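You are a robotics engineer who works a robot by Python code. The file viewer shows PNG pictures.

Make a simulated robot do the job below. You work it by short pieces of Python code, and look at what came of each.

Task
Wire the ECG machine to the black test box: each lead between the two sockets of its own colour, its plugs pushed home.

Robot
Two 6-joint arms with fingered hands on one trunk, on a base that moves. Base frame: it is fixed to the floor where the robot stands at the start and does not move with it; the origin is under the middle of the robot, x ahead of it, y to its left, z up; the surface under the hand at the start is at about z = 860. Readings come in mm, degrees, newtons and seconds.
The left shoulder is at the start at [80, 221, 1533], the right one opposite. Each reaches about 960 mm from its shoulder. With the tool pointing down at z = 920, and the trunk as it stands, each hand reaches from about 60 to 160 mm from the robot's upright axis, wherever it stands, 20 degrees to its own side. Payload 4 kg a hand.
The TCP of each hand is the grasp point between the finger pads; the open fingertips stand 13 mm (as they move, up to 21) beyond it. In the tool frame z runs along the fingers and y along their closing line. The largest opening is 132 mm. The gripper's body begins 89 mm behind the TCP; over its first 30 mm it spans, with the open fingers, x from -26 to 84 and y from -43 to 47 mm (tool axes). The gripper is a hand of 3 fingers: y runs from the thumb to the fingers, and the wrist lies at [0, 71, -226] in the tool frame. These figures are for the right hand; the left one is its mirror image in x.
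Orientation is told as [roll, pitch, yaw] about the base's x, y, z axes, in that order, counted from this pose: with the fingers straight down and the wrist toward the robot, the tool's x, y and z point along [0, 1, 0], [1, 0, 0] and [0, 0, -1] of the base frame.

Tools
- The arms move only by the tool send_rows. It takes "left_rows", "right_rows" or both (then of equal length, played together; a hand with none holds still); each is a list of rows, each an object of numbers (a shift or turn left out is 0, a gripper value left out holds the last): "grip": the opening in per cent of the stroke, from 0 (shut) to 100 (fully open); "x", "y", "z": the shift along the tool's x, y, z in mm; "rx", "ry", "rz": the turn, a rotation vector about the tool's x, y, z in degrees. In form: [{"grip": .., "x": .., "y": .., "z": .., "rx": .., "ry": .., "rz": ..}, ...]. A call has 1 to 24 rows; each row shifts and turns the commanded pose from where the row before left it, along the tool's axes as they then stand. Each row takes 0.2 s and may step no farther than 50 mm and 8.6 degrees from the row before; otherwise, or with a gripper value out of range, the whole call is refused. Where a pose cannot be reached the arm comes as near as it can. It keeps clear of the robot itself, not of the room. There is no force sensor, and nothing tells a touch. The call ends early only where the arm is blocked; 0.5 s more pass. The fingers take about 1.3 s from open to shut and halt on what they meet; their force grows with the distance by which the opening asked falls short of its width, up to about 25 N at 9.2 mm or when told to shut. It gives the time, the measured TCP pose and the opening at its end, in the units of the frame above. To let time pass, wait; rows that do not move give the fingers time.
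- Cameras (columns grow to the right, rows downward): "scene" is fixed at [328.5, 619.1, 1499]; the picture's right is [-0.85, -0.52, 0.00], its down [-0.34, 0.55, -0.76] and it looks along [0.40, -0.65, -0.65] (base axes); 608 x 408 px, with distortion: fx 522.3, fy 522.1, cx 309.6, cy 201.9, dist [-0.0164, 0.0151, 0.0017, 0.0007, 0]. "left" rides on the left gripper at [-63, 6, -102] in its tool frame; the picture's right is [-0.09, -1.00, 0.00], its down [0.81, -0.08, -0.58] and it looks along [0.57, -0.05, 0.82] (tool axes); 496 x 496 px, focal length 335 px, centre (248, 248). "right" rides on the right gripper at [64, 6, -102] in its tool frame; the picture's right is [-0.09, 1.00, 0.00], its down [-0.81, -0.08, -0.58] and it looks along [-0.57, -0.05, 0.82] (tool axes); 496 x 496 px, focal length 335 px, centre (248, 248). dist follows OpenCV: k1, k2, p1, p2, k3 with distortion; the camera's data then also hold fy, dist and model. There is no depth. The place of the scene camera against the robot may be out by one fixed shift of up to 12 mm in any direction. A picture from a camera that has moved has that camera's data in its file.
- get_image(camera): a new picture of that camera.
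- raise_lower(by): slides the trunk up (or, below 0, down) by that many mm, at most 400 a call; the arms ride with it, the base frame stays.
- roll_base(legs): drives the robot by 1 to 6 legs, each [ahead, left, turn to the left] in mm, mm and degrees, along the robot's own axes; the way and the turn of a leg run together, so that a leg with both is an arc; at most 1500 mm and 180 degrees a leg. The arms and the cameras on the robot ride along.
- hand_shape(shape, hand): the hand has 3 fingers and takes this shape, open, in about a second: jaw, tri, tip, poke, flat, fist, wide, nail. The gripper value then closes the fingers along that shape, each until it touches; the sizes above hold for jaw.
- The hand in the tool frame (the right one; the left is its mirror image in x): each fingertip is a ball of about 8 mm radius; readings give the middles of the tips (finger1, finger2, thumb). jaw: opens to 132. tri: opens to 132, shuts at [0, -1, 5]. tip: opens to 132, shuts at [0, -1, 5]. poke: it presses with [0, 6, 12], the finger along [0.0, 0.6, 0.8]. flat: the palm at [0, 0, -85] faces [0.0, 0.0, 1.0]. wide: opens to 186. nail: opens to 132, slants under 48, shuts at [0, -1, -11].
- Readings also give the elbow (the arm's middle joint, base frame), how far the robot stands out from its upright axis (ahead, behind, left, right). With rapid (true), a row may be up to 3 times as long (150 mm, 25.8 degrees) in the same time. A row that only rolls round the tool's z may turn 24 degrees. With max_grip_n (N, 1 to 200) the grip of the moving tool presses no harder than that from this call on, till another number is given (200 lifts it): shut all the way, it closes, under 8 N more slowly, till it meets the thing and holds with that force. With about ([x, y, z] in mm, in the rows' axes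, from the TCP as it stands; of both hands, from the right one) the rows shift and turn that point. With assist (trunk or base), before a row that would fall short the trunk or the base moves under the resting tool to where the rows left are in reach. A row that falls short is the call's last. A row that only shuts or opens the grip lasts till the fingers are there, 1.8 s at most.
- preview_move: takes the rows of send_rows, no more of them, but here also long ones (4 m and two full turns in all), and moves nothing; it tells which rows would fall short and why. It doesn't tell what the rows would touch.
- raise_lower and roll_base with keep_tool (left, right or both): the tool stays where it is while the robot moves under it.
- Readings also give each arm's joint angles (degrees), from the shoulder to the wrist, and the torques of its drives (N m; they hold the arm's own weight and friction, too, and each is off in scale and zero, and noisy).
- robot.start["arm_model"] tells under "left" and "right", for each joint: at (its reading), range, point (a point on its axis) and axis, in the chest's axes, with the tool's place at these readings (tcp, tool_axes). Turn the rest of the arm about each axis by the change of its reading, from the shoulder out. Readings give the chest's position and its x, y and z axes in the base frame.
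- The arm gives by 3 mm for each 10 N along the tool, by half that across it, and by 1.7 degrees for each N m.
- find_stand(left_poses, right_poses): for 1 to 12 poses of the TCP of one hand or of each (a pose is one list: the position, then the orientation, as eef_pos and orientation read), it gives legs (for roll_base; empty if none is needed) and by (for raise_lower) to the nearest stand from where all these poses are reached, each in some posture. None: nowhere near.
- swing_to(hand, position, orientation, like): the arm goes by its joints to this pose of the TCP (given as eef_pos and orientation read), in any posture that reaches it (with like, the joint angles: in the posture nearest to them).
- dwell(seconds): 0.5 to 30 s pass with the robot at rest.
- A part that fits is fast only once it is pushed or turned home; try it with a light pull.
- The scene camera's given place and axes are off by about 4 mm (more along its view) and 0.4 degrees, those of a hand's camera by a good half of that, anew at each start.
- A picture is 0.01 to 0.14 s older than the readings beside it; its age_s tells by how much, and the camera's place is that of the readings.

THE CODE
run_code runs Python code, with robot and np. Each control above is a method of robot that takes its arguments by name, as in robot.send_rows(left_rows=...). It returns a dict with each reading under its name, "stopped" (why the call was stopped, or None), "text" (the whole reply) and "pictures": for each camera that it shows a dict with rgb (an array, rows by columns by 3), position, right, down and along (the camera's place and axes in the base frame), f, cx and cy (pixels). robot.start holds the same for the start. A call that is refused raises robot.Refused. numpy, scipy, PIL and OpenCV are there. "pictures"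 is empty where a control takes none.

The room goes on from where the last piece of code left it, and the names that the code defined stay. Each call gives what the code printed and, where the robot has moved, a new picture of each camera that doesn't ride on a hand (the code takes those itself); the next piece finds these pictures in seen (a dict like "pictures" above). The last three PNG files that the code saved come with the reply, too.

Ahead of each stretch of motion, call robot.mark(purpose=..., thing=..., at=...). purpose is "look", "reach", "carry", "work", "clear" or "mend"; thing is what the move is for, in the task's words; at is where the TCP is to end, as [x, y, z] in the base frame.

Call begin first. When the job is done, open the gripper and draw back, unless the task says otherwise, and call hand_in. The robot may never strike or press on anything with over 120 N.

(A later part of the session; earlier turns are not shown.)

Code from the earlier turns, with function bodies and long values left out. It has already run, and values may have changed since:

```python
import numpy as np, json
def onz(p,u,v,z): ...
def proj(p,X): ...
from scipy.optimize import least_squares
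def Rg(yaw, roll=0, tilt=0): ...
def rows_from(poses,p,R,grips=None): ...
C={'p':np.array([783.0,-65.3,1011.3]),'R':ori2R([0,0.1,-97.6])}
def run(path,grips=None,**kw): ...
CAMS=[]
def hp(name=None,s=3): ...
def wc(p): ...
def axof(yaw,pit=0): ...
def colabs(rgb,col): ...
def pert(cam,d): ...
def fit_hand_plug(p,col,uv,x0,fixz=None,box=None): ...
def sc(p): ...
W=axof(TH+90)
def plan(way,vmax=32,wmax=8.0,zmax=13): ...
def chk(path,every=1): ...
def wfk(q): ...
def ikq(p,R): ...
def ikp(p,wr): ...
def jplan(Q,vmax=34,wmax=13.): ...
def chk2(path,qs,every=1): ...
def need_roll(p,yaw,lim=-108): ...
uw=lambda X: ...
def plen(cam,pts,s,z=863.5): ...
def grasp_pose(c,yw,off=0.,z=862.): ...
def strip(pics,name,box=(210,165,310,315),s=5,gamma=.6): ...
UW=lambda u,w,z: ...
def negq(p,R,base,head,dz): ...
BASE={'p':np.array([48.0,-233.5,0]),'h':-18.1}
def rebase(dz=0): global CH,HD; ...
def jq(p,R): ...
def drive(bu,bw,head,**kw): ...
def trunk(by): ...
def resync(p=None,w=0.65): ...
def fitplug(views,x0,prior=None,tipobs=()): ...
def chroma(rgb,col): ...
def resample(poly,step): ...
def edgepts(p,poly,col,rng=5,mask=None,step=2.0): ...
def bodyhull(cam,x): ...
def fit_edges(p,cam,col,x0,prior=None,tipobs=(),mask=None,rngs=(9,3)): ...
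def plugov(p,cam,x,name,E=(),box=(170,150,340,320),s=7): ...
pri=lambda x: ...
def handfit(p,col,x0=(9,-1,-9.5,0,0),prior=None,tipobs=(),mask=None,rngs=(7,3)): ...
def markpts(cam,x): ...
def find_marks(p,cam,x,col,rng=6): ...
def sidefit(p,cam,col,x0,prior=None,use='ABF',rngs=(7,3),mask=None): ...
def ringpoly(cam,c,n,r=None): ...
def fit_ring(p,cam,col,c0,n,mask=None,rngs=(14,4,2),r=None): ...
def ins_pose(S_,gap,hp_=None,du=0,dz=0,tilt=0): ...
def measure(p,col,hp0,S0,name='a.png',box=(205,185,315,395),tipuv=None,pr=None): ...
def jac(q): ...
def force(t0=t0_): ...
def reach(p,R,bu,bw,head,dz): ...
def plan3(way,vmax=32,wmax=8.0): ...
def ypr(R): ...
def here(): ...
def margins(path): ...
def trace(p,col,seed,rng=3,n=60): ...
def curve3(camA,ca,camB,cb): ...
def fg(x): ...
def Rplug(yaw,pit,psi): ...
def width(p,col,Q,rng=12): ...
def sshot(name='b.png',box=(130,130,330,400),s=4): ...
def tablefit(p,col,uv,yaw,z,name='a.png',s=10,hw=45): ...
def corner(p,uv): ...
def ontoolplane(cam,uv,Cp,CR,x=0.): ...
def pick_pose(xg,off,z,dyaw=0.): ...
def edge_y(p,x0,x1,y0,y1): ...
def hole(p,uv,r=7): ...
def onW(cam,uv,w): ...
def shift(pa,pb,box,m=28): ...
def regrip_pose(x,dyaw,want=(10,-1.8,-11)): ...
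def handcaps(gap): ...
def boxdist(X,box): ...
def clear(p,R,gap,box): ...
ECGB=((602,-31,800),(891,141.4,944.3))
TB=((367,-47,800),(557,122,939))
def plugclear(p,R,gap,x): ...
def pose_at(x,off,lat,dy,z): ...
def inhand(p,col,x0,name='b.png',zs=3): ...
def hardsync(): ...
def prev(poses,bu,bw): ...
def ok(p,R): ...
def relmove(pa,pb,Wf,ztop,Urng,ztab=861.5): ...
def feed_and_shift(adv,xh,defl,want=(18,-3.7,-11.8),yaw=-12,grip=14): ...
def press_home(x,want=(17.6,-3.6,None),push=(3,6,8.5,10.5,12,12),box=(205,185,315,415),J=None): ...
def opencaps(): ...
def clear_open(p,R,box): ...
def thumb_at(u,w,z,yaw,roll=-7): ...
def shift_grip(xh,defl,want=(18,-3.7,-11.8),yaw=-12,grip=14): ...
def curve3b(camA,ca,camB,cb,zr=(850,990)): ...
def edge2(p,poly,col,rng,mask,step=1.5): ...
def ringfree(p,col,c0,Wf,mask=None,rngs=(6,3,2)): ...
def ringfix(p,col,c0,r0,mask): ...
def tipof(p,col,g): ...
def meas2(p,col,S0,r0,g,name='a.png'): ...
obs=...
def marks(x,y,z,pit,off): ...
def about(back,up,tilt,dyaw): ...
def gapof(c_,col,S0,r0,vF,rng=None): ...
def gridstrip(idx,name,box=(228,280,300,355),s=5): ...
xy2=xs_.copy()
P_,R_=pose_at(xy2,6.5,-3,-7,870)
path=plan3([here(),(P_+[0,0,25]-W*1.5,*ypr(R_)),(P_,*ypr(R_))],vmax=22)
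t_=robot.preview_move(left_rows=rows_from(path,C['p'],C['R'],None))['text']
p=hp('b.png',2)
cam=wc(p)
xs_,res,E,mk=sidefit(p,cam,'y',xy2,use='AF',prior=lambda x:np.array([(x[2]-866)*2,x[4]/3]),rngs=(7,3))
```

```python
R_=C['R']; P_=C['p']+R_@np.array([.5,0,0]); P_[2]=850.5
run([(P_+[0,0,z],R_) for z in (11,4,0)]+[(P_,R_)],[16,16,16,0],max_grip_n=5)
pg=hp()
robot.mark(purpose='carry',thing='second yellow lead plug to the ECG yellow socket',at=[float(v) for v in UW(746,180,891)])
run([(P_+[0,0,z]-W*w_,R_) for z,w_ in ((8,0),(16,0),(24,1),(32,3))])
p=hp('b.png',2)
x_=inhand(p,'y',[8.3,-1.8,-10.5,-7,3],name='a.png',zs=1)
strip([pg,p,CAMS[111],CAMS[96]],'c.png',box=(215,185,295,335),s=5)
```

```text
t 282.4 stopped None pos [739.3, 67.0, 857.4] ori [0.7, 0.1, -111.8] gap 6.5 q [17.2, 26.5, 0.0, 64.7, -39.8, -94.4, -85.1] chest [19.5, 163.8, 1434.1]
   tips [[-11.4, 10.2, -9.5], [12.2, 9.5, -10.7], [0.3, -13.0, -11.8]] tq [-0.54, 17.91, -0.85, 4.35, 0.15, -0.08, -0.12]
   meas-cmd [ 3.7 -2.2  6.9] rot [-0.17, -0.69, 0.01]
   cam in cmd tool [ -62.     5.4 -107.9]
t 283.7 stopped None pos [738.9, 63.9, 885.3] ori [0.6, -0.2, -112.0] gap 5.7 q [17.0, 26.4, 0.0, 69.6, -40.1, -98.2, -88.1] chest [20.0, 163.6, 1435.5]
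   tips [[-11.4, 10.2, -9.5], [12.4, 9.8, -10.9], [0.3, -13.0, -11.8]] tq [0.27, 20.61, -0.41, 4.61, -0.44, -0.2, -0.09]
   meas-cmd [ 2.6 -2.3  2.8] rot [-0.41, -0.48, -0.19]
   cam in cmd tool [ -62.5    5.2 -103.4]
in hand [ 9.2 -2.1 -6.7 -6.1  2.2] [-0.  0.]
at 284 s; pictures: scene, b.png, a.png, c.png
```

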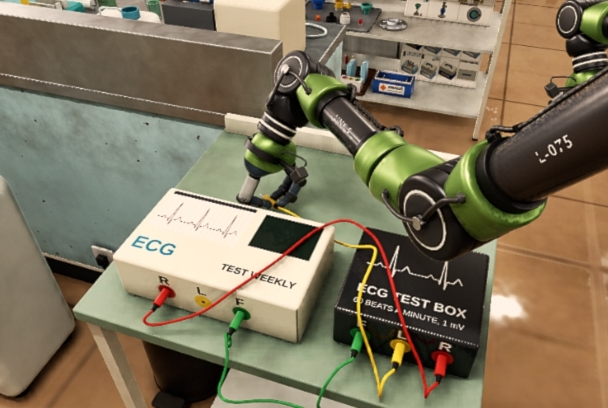

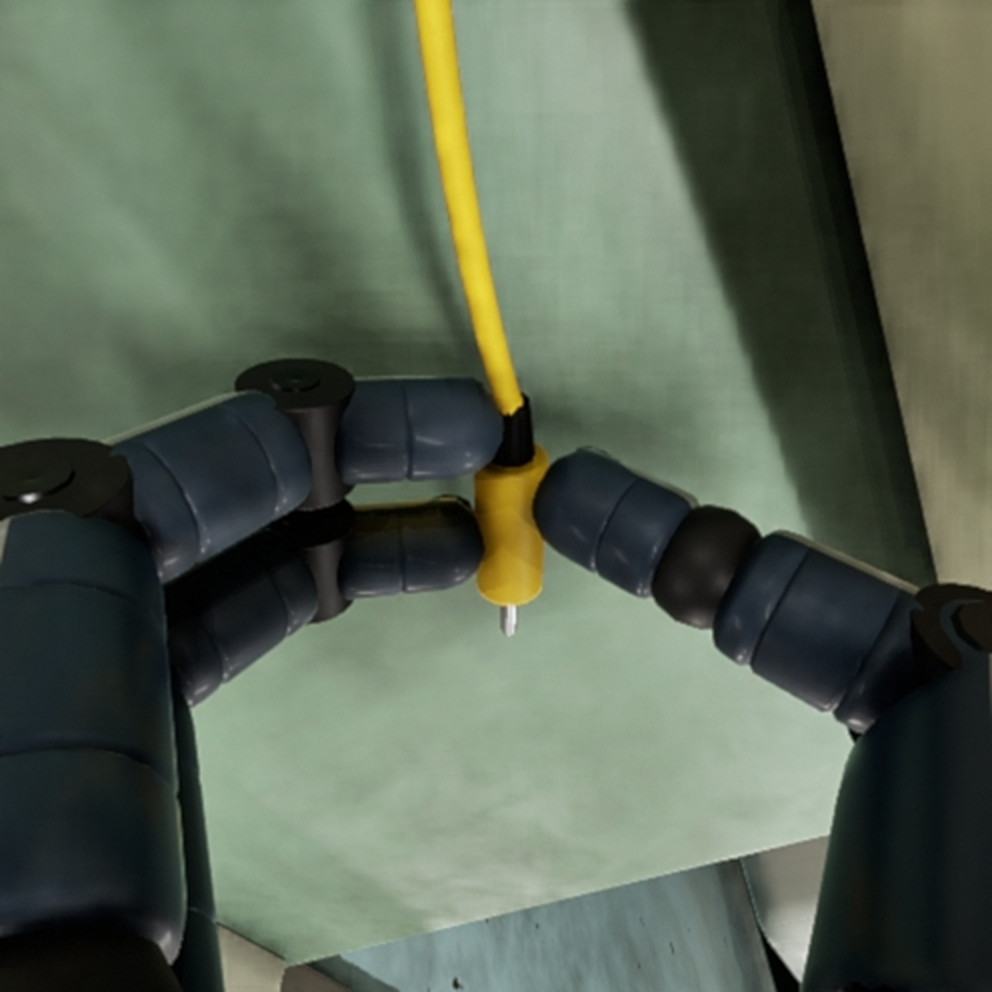

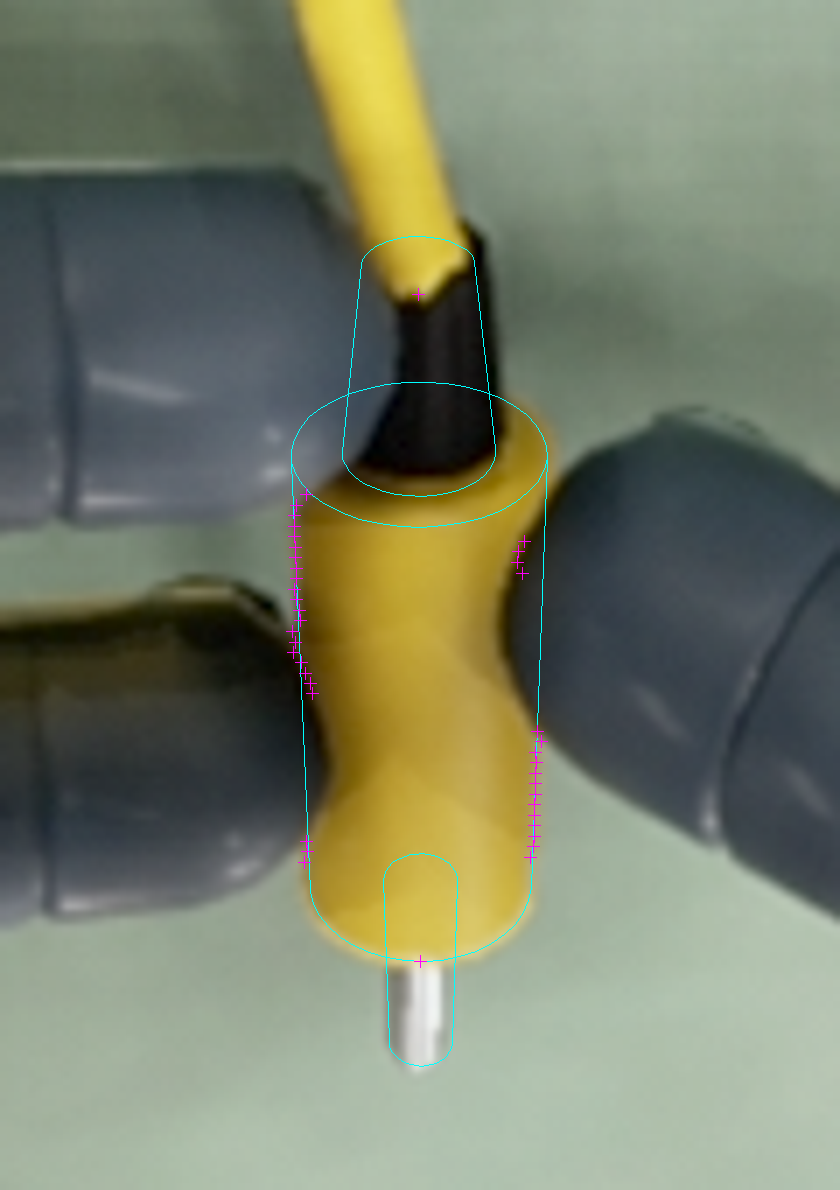

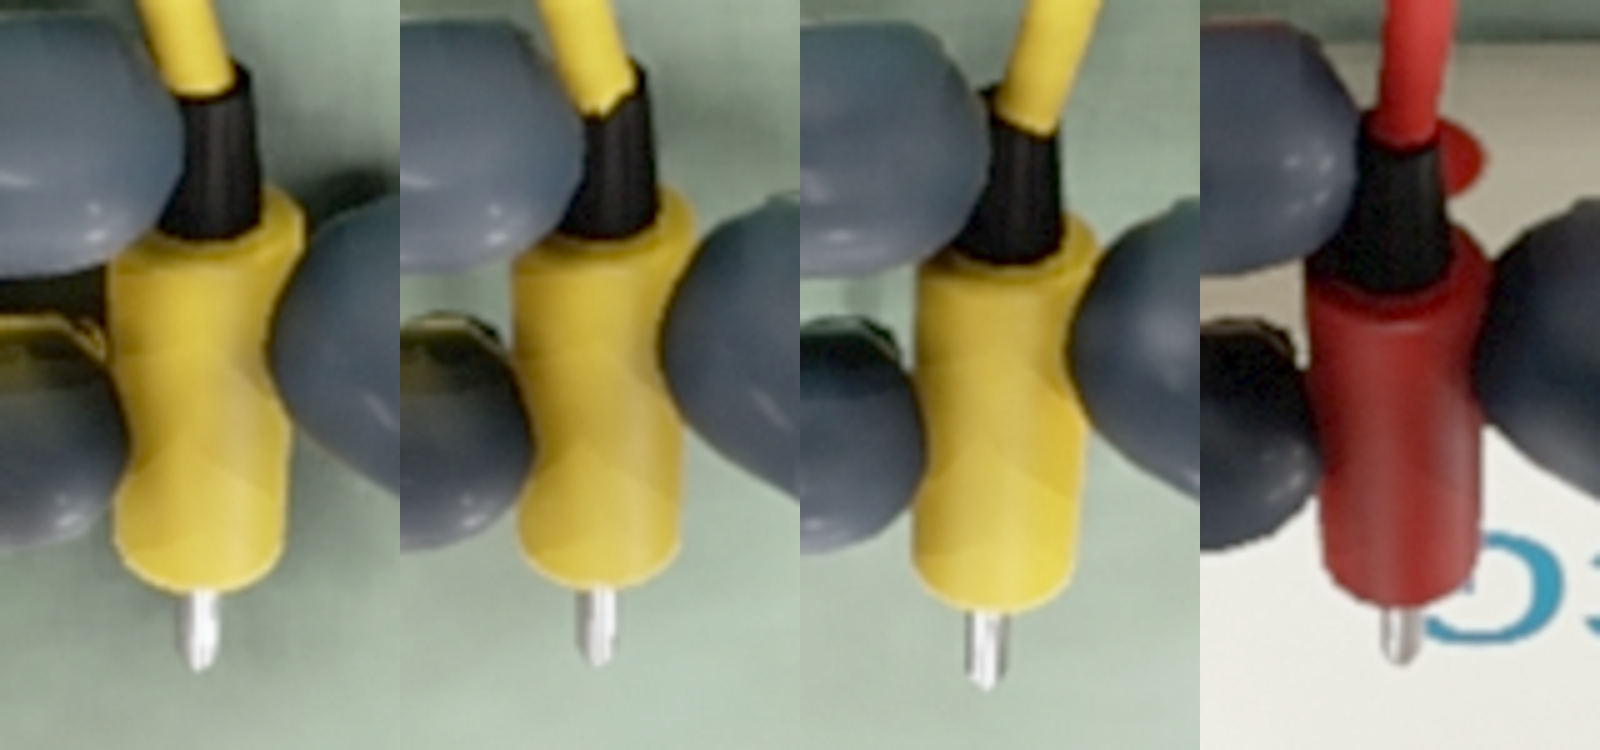

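```python
for i,c_ in enumerate(CAMS):
    P_=c_['C'][0]; u,w=uw(P_)
    if (P_[2]<862 and w<0) or (930<P_[2]<945): print(i,round(u),round(w),'cmd',round(P_[2],1),'meas',round(c_['tcp'][2],1),'camz',round(c_['position'][2]-102,1),np.round(ypr(c_['C'][1]),1),c_['tips'].tolist())
strip([CAMS[i] for i in (73,74,75,92,93,94)],'a.png',box=(205,185,305,335),s=3)
```

```text
8 805 215 cmd 941.0 meas 941.8 camz 941.1 [-170.    0.    0.] [[-12.0, 0.3, 4.0], [11.7, 1.1, 4.3], [-0.3, -3.4, 1.1]]
11 739 -228 cmd 856.0 meas 858.1 camz 857.5 [-86.3   0.    0. ] [[-12.3, 18.9, -11.5], [12.0, 17.7, -10.8], [0.1, -17.4, -13.4]]
12 739 -228 cmd 856.0 meas 857.9 camz 857.3 [-86.3   0.    0. ] [[-12.0, 12.7, -11.0], [11.5, 11.9, -11.4], [0.0, -12.7, -12.5]]
15 806 210 cmd 930.7 meas 931.5 camz 930.8 [-167.    0.    0.] [[-11.6, 3.9, -11.5], [12.5, 3.9, -10.5], [0.9, -3.8, -12.4]]
18 802 -233 cmd 855.5 meas 858.1 camz 857.9 [-196.5    0.     0. ] [[-11.8, 13.0, -10.8], [12.6, 12.7, -11.3], [-0.4, -12.4, -13.2]]
23 807 -225 cmd 856.0 meas 858.1 camz 857.8 [-196.5    0.     0. ] [[-12.1, 16.9, -10.1], [11.7, 16.3, -10.6], [-0.7, -18.4, -12.9]]
24 806 -226 cmd 856.0 meas 858.3 camz 858.1 [-196.5    0.     0. ] [[-11.6, 9.4, -9.8], [11.2, 10.8, -10.2], [0.4, -13.0, -12.2]]
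28 880 134 cmd 937.3 meas 938.8 camz 937.6 [-126.  -13.   -0.] [[-11.2, 20.8, -10.6], [12.1, 20.7, -11.2], [0.0, -21.8, -12.3]]
29 880 134 cmd 937.3 meas 940.7 camz 938.7 [-126.  -13.   -0.] [[-12.6, 8.8, -10.7], [12.0, 9.0, -10.8], [-0.2, -16.0, -12.0]]
54 706 58 cmd 938.0 meas 943.6 camz 942.6 [-133.3    0.     0. ] [[-12.5, 11.6, -9.8], [12.4, 11.9, -9.9], [0.8, -13.0, -12.4]]
73 711 -255 cmd 859.6 meas 861.0 camz 861.0 [-103.    0.    0.] [[-11.9, 18.1, -11.1], [12.1, 17.8, -11.2], [0.1, -19.3, -11.8]]
74 711 -257 cmd 855.8 meas 857.3 camz 856.7 [-103.    0.    0.] [[-11.7, 10.6, -11.1], [12.3, 11.4, -11.2], [0.5, -11.2, -12.4]]
75 712 -257 cmd 851.3 meas 857.5 camz 856.1 [-103.    0.    0.] [[-12.4, 11.0, -11.2], [12.4, 10.7, -10.8], [-0.5, -13.0, -13.5]]
92 826 -140 cmd 858.0 meas 860.0 camz 858.3 [-64.8   0.    0. ] [[-12.4, 18.9, -11.2], [11.9, 17.7, -10.3], [0.7, -20.3, -11.7]]
93 825 -142 cmd 851.5 meas 857.6 camz 856.1 [-72.5   0.    0. ] [[-12.1, 10.7, -10.5], [11.8, 11.3, -10.7], [0.1, -14.2, -12.7]]
109 723 -159 cmd 851.5 meas 857.4 camz 856.3 [-84.7   0.    0. ] [[-11.6, 18.1, -11.7], [12.2, 19.2, -10.8], [-0.1, -18.7, -13.0]]
110 723 -159 cmd 851.5 meas 858.4 camz 855.5 [-84.7   0.    0. ] [[-10.9, 8.4, -10.1], [12.1, 12.4, -9.9], [0.5, -13.6, -13.1]]
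130 732 -97 cmd 850.5 meas 857.4 camz 856.4 [-111.8    0.     0. ] [[-11.4, 10.2, -9.5], [12.2, 9.5, -10.7], [0.3, -13.0, -11.8]]
at 284 s; pictures: a.png
```

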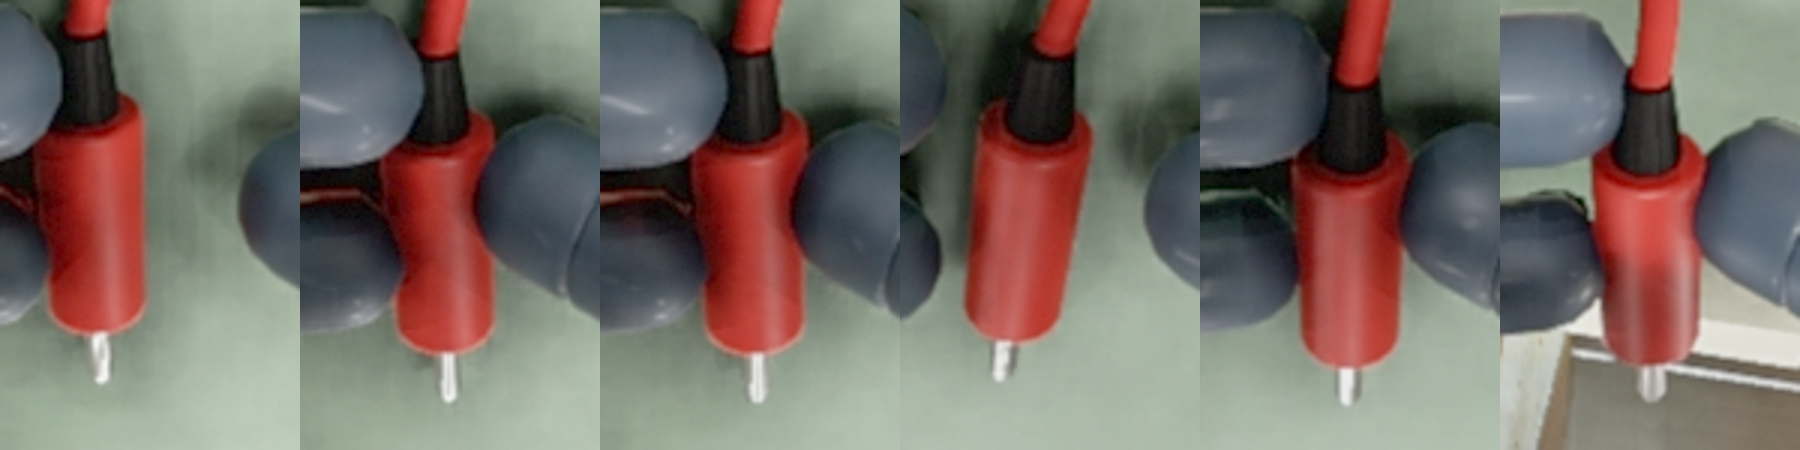

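```python
for i in (12,13,14,18,19,20,24,25,26,29,30,31,54,55): print(i,np.round(uw(CAMS[i]['C'][0])),round(CAMS[i]['C'][0][2]),CAMS[i]['tips'].tolist())
strip([CAMS[i] for i in (12,13,18,19,24,25)],'a.png',box=(205,170,305,335),s=3)
strip([CAMS[i] for i in (29,30,31,54,55,131)],'b.png',box=(205,170,305,335),s=3)
strip([CAMS[i] for i in (129,15)],'c.png',box=(130,165,380,320),s=4,gamma=.5)
```

```text
12 [ 739. -228.] 856 [[-12.0, 12.7, -11.0], [11.5, 11.9, -11.4], [0.0, -12.7, -12.5]]
13 [ 739. -228.] 914 [[-12.0, 12.7, -11.0], [11.5, 11.9, -11.4], [0.0, -12.7, -12.5]]
14 [724. -48.] 1024 [[-12.5, 10.9, -11.8], [11.8, 10.8, -10.2], [0.2, -12.2, -13.1]]
18 [ 802. -233.] 856 [[-11.8, 13.0, -10.8], [12.6, 12.7, -11.3], [-0.4, -12.4, -13.2]]
19 [ 802. -233.] 878 [[-11.8, 13.0, -10.8], [12.6, 12.7, -11.3], [-0.4, -12.4, -13.2]]
20 [ 802. -233.] 878 [[-11.8, 13.0, -10.8], [12.6, 12.7, -11.3], [-0.4, -12.4, -13.2]]
24 [ 806. -226.] 856 [[-11.6, 9.4, -9.8], [11.2, 10.8, -10.2], [0.4, -13.0, -12.2]]
25 [758. 211.] 1256 [[-12.4, 3.0, -11.4], [12.1, 3.6, -11.2], [-0.1, -5.7, -13.2]]
26 [883. 129.] 994 [[-11.8, 19.6, -11.1], [12.3, 18.5, -11.3], [0.3, -19.5, -11.4]]
29 [880. 134.] 937 [[-12.6, 8.8, -10.7], [12.0, 9.0, -10.8], [-0.2, -16.0, -12.0]]
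30 [880. 134.] 967 [[-12.2, 9.4, -11.5], [11.8, 10.0, -10.9], [0.5, -14.1, -11.7]]
31 [684. 189.] 885 [[-12.2, 9.4, -11.5], [11.8, 10.0, -10.9], [0.5, -14.1, -11.7]]
54 [706.  58.] 938 [[-12.5, 11.6, -9.8], [12.4, 11.9, -9.9], [0.8, -13.0, -12.4]]
55 [517. 171.] 890 [[-11.9, 10.9, -11.4], [12.4, 11.9, -9.9], [0.8, -13.0, -12.4]]
at 284 s; pictures: a.png, b.png, c.png
```

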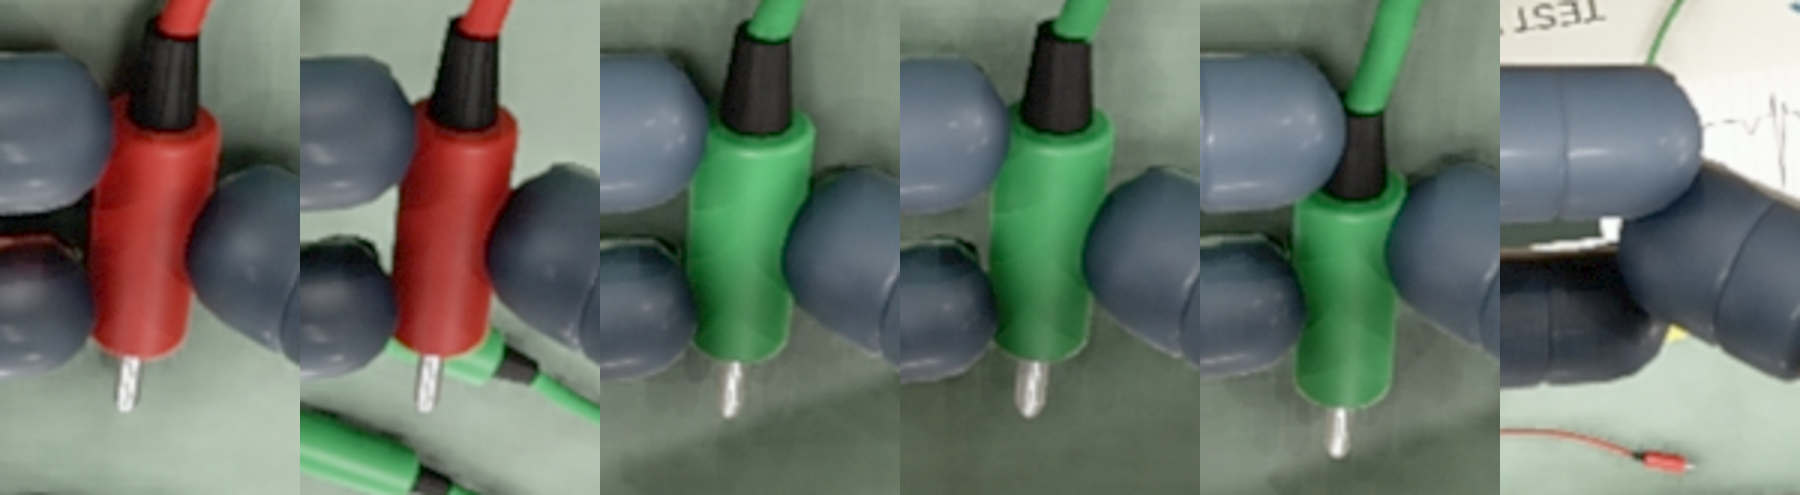

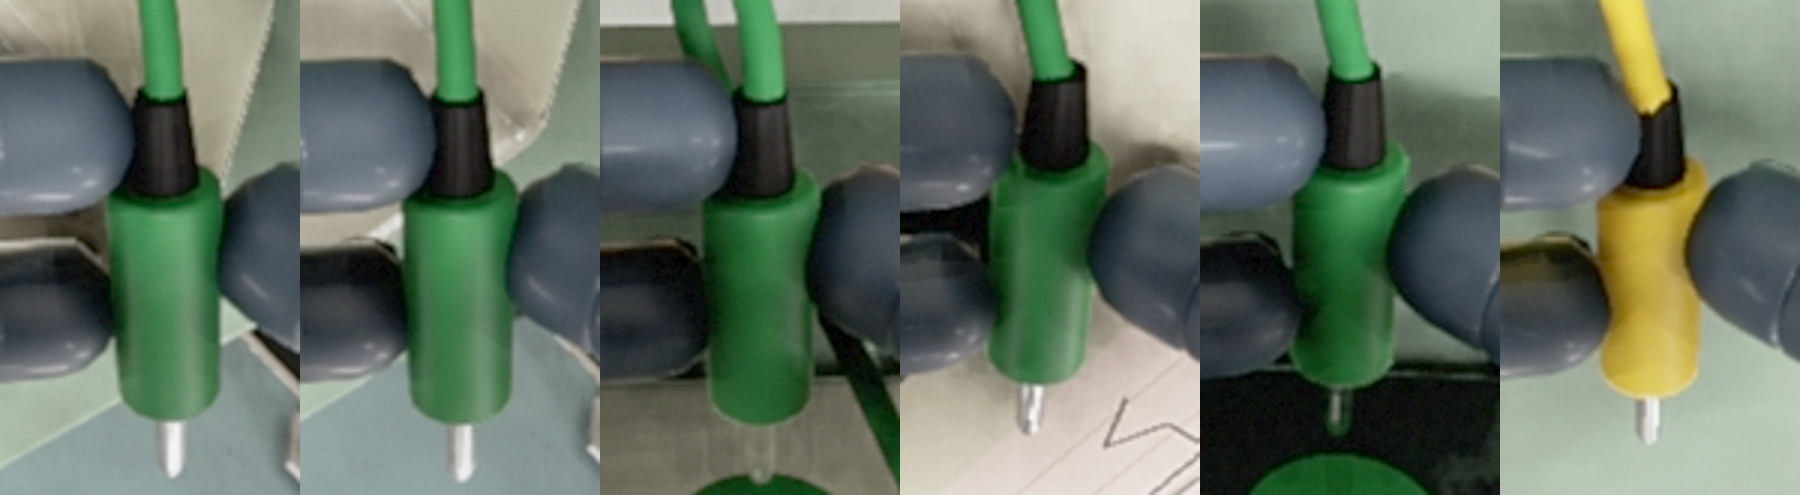

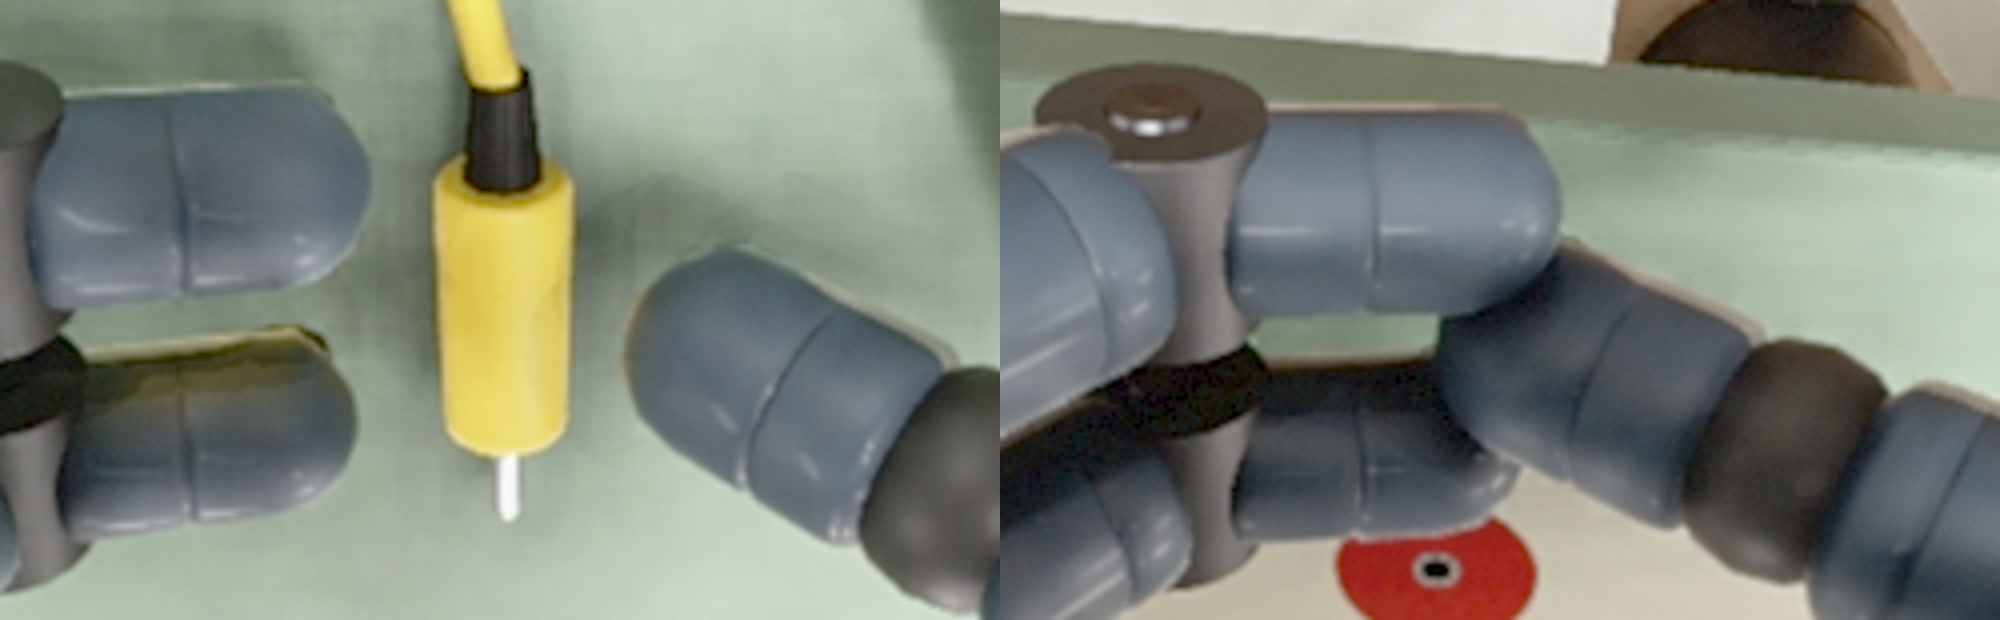

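```python
path=plan3([here(),(UW(734,-108,928),-117,0,0),(UW(752,-128,978),-129,0,0)],vmax=30)
print(len(path),margins(path),[round(clear(a,b,8,ECGB)) for a,b in path])
t_=robot.preview_move(left_rows=rows_from(path,C['p'],C['R'],None))['text']; print(t_); assert 'fall short' not in t_
for bw in (350,370,390):
    o=[]
    for (P_,R_) in [(UW(755,bw-290,938),Rg(-129)),(UW(755,bw-290,938),Rg(-150)),ins_pose(UW(746,141.4,902),14,np.array([5,-2,-9,-5,0.])),(UW(747,176,888),Rg(-179)),(UW(747,170,1000),Rg(-179))]:
        o.append(round(reach(P_,R_,45,bw,-45.6,-97)[1]))
    print(bw,o)
run(path)
p=hp('a.png',2); q=sshot('b.png',box=(130,130,470,408),s=3); print(uw(BASE['p']))
```

```text
6 [16.0, 15.0, 14.0, 15.0, 16.0, 17.0] [13, 20, 39, 62, 78, 87]
every row is in reach
left fingertips at the last pose, as now bent (base frame): [[747.0, 43.0, 992.0], [765.0, 28.0, 993.0], [770.0, 53.0, 995.0]]
350 [23, 33, 15, 8, 6]
370 [23, 33, 18, 11, 8]
390 [23, 33, 20, 13, 10]
t 285.6 stopped None pos [762.8, 43.5, 982.2] ori [0.6, 0.0, -129.3] gap 5.6 q [16.2, 29.9, 0.0, 80.0, -39.7, -98.5, -109.7] chest [20.0, 163.7, 1435.6]
   tips [[-11.4, 10.2, -9.5], [12.4, 9.8, -10.9], [0.3, -13.0, -11.8]] tq [0.5, 22.06, -0.47, 4.88, -0.31, -0.06, -0.01]
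   meas-cmd [ 1.2 -0.3  4.2] rot [-0.38, -0.47, -0.3]
   cam in cmd tool [ -63.5    4.4 -104.7]
(50.2, 163.0)
at 286 s; pictures: scene, a.png, b.png
```

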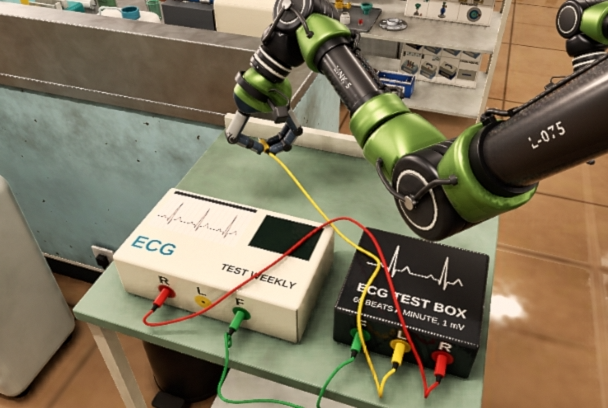

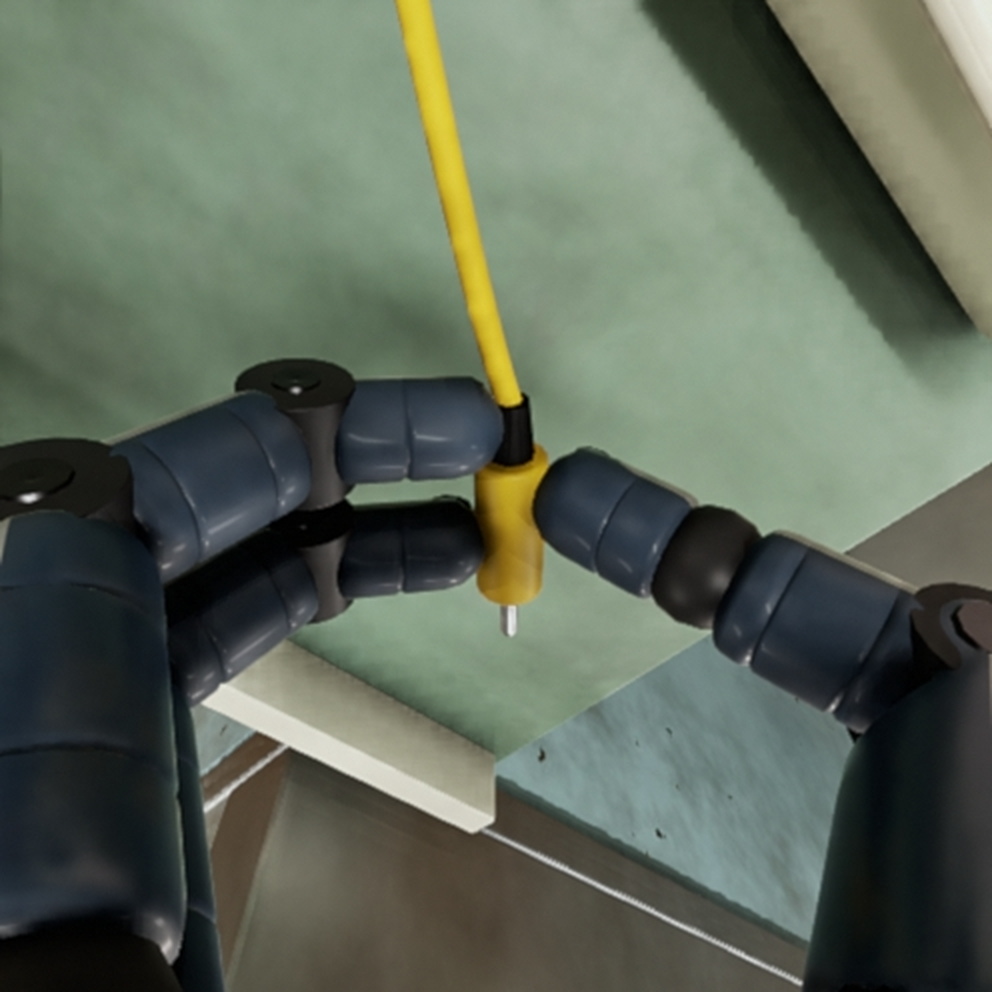

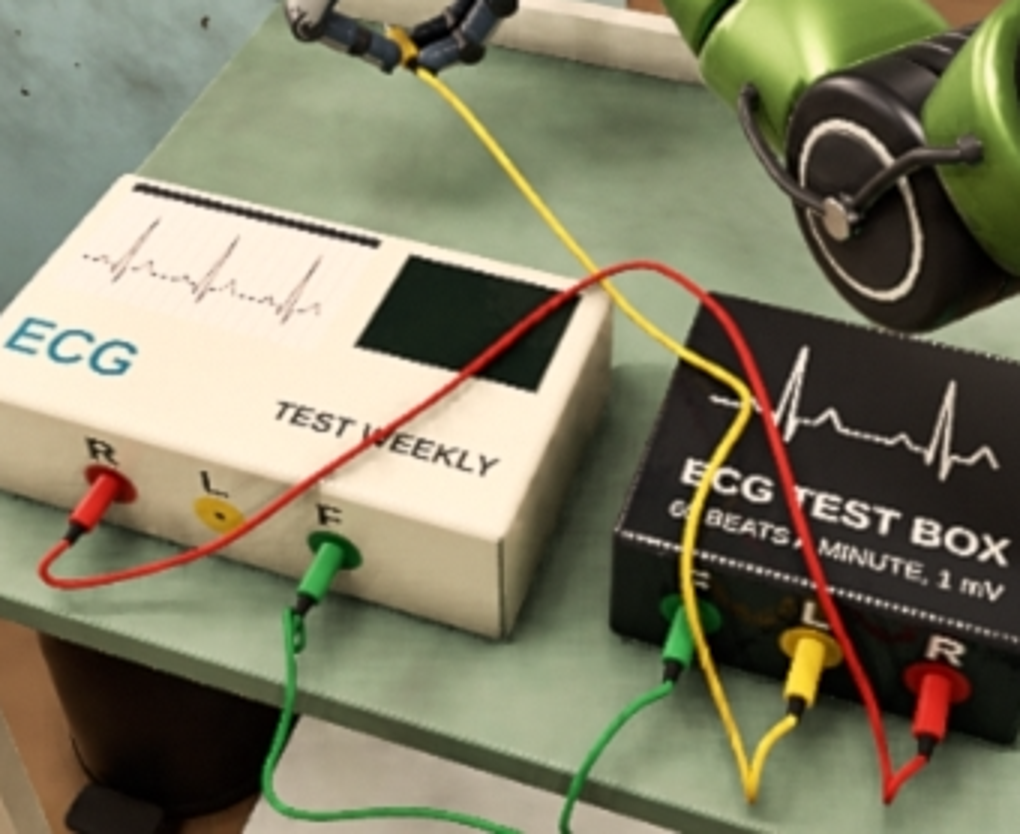

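```python
drive(45,382,BASE['h'])
p=hp('a.png',2); q=sshot('b.png',box=(100,130,520,408),s=3); print(uw(C['p']),C['p'][2],uw(BASE['p']))
strip([CAMS[-2],p],'c.png',box=(215,185,295,335),s=5)
```

```text
t 291.5 stopped None pos [709.5, 254.3, 981.1] ori [0.5, 0.1, -129.2] gap 5.7 q [16.2, 30.1, 0.0, 79.7, -39.7, -98.4, -109.6] chest [-34.3, 374.0, 1435.3]
   tips [[-11.4, 10.2, -9.5], [12.4, 9.8, -10.9], [0.3, -13.0, -11.8]] tq [0.23, 21.92, -1.43, 5.14, -0.36, -0.22, -0.14]
   base [-42.9, 376.2, -45.4] (42.5, 376.2)
rebase [[-0.8 -4.1  0. ]
 [ 1.   0.3  2.4]
 [-0.1  1.9  2.1]
 [-0.1  1.9  2.1]] 0.05674192824667441
   cam in cmd tool [ -64.7    4.3 -104.1]
(746.3, 89.8) 978.0 (44.2, 380.0)
at 292 s; pictures: scene, a.png, b.png, c.png
```

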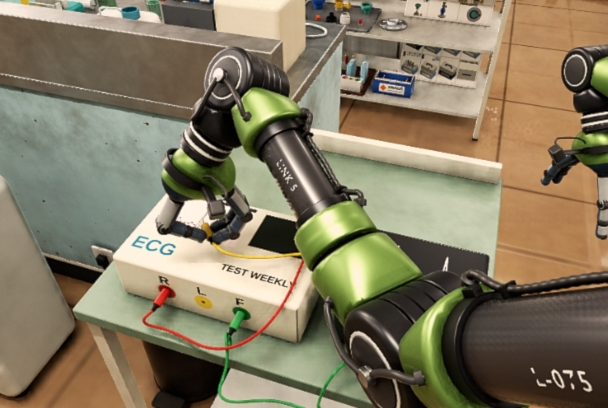

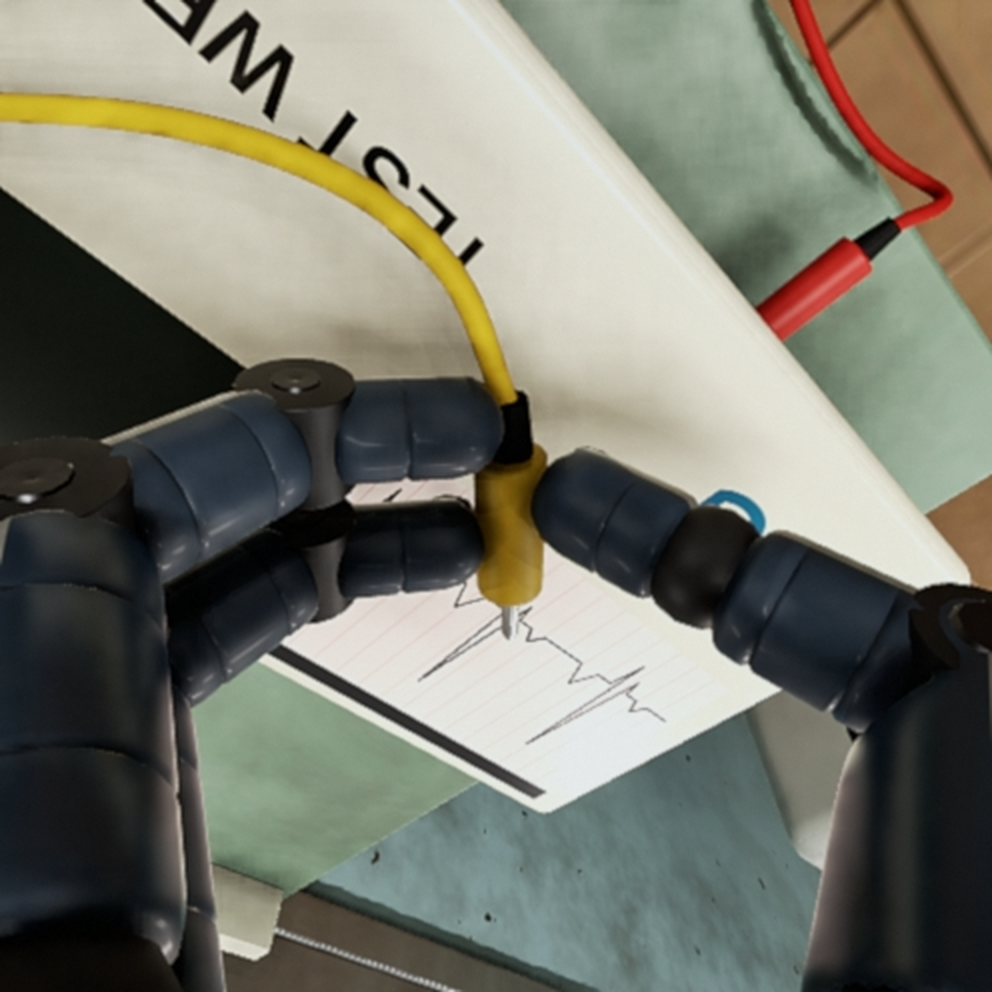

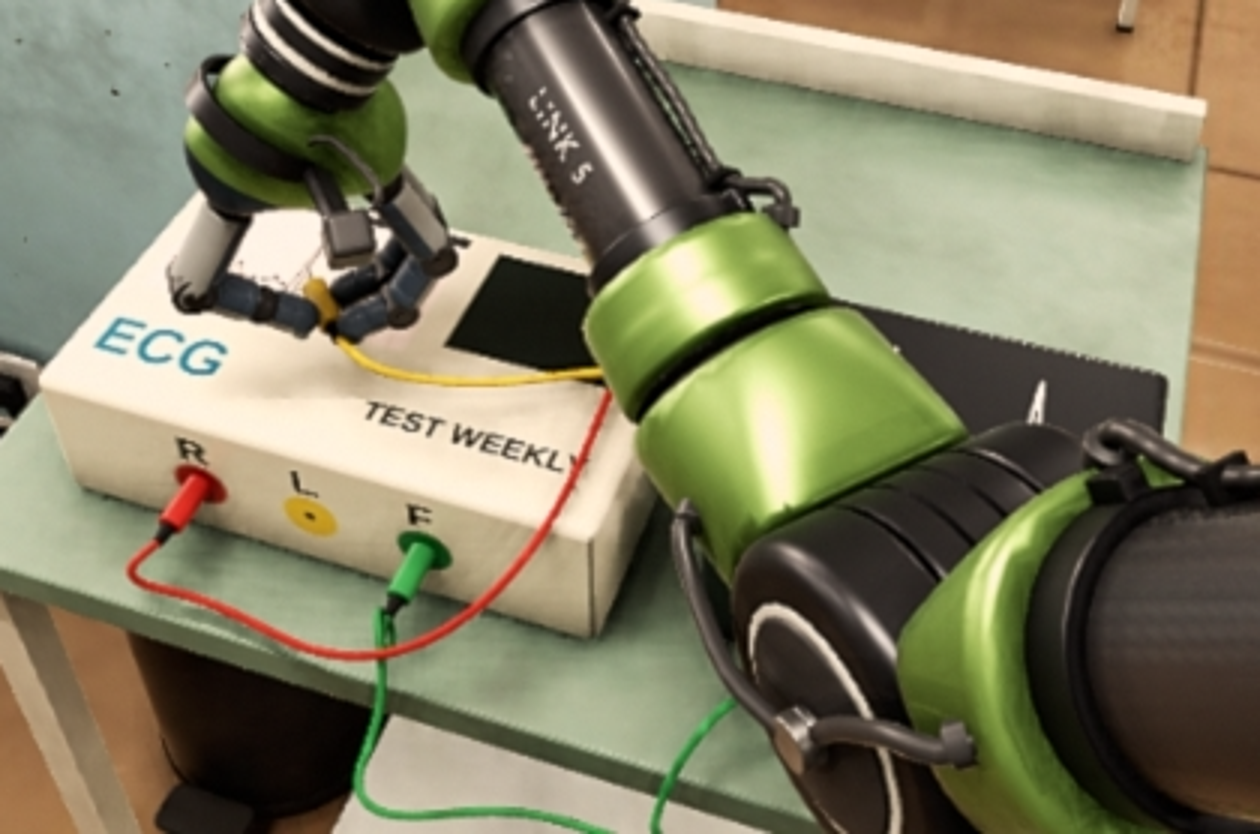

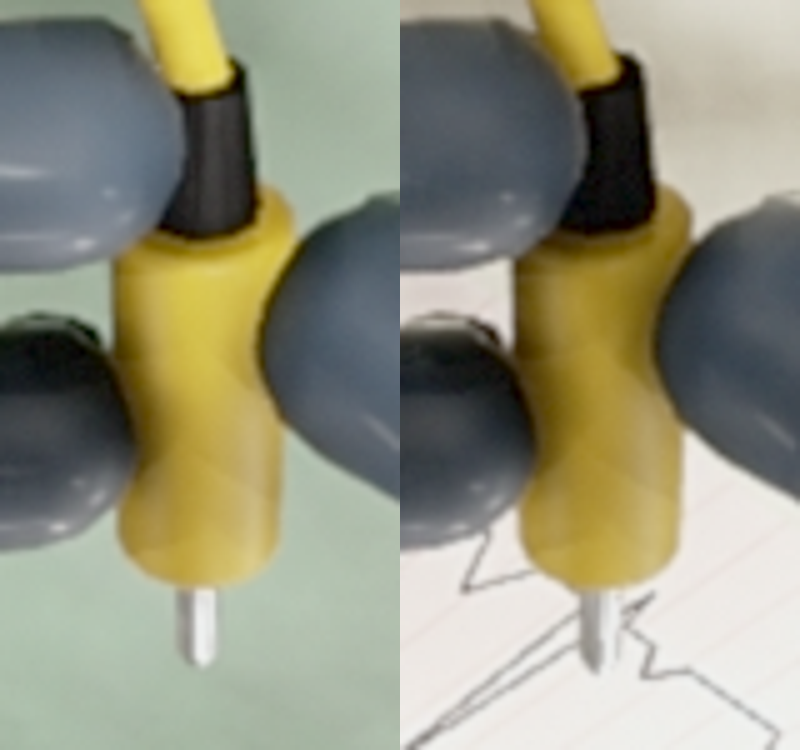

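```python
def width_at(c_,v0,v1):
    im=c_['rgb'].astype(float); yv=(im[...,0]+im[...,1])/2-im[...,2]; o=[]
    for v in range(v0,v1):
        r=yv[v,225:285]; m=np.median(r[22:36]); bg1=np.median(r[:8]); bg2=np.median(r[-8:]); t=np.arange(0,59.01,.1); rr=np.interp(t,np.arange(60),r)
        inside=r[15:44]; l=t[np.argmax(rr>(r[17]+bg1)/2)]; rt=t[::-1][np.argmax(rr[::-1]>(r[42]+bg2)/2)]; o.append((l+225,rt+225))
    return np.mean(o,0)
for i,vv in ((109,(294,299)),(111,(294,299)),(112,(295,300)),(131,(290,294)),(132,(290,294))):
    l,r=width_at(CAMS[i],*vv); print(i,round(l,2),round(r,2),round(r-l,2))
obs[133]=dict(A=202.3,B=231.3,F=301.7,T=319.2); obs[132]=dict(A=203.5,B=232.4,F=301.9,T=318.3)
for z109 in (-11,):
    s=least_squares(lambda v:[marks(v[0],-3.5,z109,0,dict(A=v[1],B=v[2],T=v[3]))[k]-obs[109][k] for k in 'ABFT'],[8,0,0,0]); off=dict(A=s.x[1],B=s.x[2],T=s.x[3])
    for i in (115,132,133):
        o=[]
        for z in (-12,-10.5,-9,-7.5,-6):
            s=least_squares(lambda v:[marks(v[0],-2,z,v[1],off)[k]-obs[i][k] for k in obs[i]],[8,0]); o.append((z,*np.round(s.x,1).tolist(),round(float(z+28*np.sin(np.radians(s.x[1]))),1),round(float(np.abs(s.fun).max()),2)))
        print('  ',i,o)
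print(len(CAMS)-1)
```

```text
109 241.52 276.34 34.82
111 237.8 269.26 31.46
112 237.98 269.76 31.78
131 238.18 270.15 31.97
132 238.35 270.42 32.07
   115 [(-12, 6.6, -2.5, -13.2, 0.25), (-10.5, 7.8, -3.7, -12.3, 0.53), (-9, 9.0, -4.9, -11.4, 0.94), (-7.5, 10.2, -6.2, -10.5, 1.36), (-6, 11.4, -7.4, -9.6, 1.78)]
   132 [(-12, 4.4, 1.7, -11.2, 1.0), (-10.5, 5.6, 0.6, -10.2, 0.64), (-9, 6.7, -0.5, -9.2, 0.27), (-7.5, 7.9, -1.6, -8.3, 0.34), (-6, 9.0, -2.8, -7.4, 0.59)]
   133 [(-12, 4.3, 0.6, -11.7, 1.22), (-10.5, 5.4, -0.5, -10.7, 0.84), (-9, 6.6, -1.6, -9.8, 0.45), (-7.5, 7.7, -2.8, -8.9, 0.33), (-6, 8.9, -4.0, -8.0, 0.53)]
133
at 292 s; pictures: none, as the robot has not moved
```

```python
HP=np.array([7.3,-2.0,-8.8,-5.2,-2.5]); SeL=UW(746.3,141.4,902.3)
pI,RI=ins_pose(SeL,14,HP,tilt=-2); yI=ypr(RI)[0]; print(uw(pI),pI[2],yI)
robot.mark(purpose='carry',thing='second yellow lead plug to the ECG yellow socket',at=[float(v) for v in pI])
path=plan3([here(),(UW(745,150,972),-156,0,0),(pI+[0,0,55]+W*1,yI+1,0,-1),(pI,yI,0,-2)],vmax=26,wmax=7)
tipc=[round(float(boxdist((a+b@np.array([36,-4.6,-10]))[None],ECGB)[0]),1) for a,b in path]
print(len(path),margins(path),[round(clear(a,b,8,ECGB)) for a,b in path],tipc); t_=robot.preview_move(left_rows=rows_from(path,C['p'],C['R'],None))['text']; print(t_)
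assert 'fall short' not in t_ and min(tipc)>8
run(path)
p=hp('b.png',2); x,Sm,d=measure(p,'y',HP,SeL)
```

```text
(745.0, 191.2) 893.5117661743062 -172.24999999978752
10 [18.0, 21.0, 25.0, 28.0, 31.0, 24.0, 16.0, 17.0, 18.0, 18.0] [36, 35, 34, 32, 29, 28, 34, 30, 27, 26] [43.6, 43.1, 41.7, 39.6, 36.7, 29.9, 20.5, 14.1, 13.6, 13.2]
every row is in reach
left fingertips at the last pose, as now bent (base frame): [[674.0, 364.0, 907.0], [677.0, 340.0, 907.0], [699.0, 355.0, 909.0]]
t 294.2 stopped None pos [686.3, 353.6, 897.5] ori [-1.4, 0.8, -172.1] gap 5.7 q [28.1, 12.0, 0.0, 92.1, -18.6, -67.5, -153.7] chest [-34.8, 374.9, 1435.5]
   tips [[-11.4, 10.2, -9.5], [12.4, 9.8, -10.9], [0.3, -13.0, -11.8]] tq [-0.41, 15.78, -0.38, 5.22, -0.23, 0.17, 0.02]
   meas-cmd [3.1 0.4 4. ] rot [-0.49, -0.87, 0.15]
   cam in cmd tool [ -65.1    6.3 -104.5]
plug [ 7.1 -2.  -8.7 -7.1 -0.8] [-0.  0.] ring [51.3 -5.7 -7. ] 0.17 83 world (746.0, 139.3) 898.7 
 hole-tip: dU -1.2 dW -16.4 dz -2.7
at 294 s; pictures: scene, b.png, a.png
```

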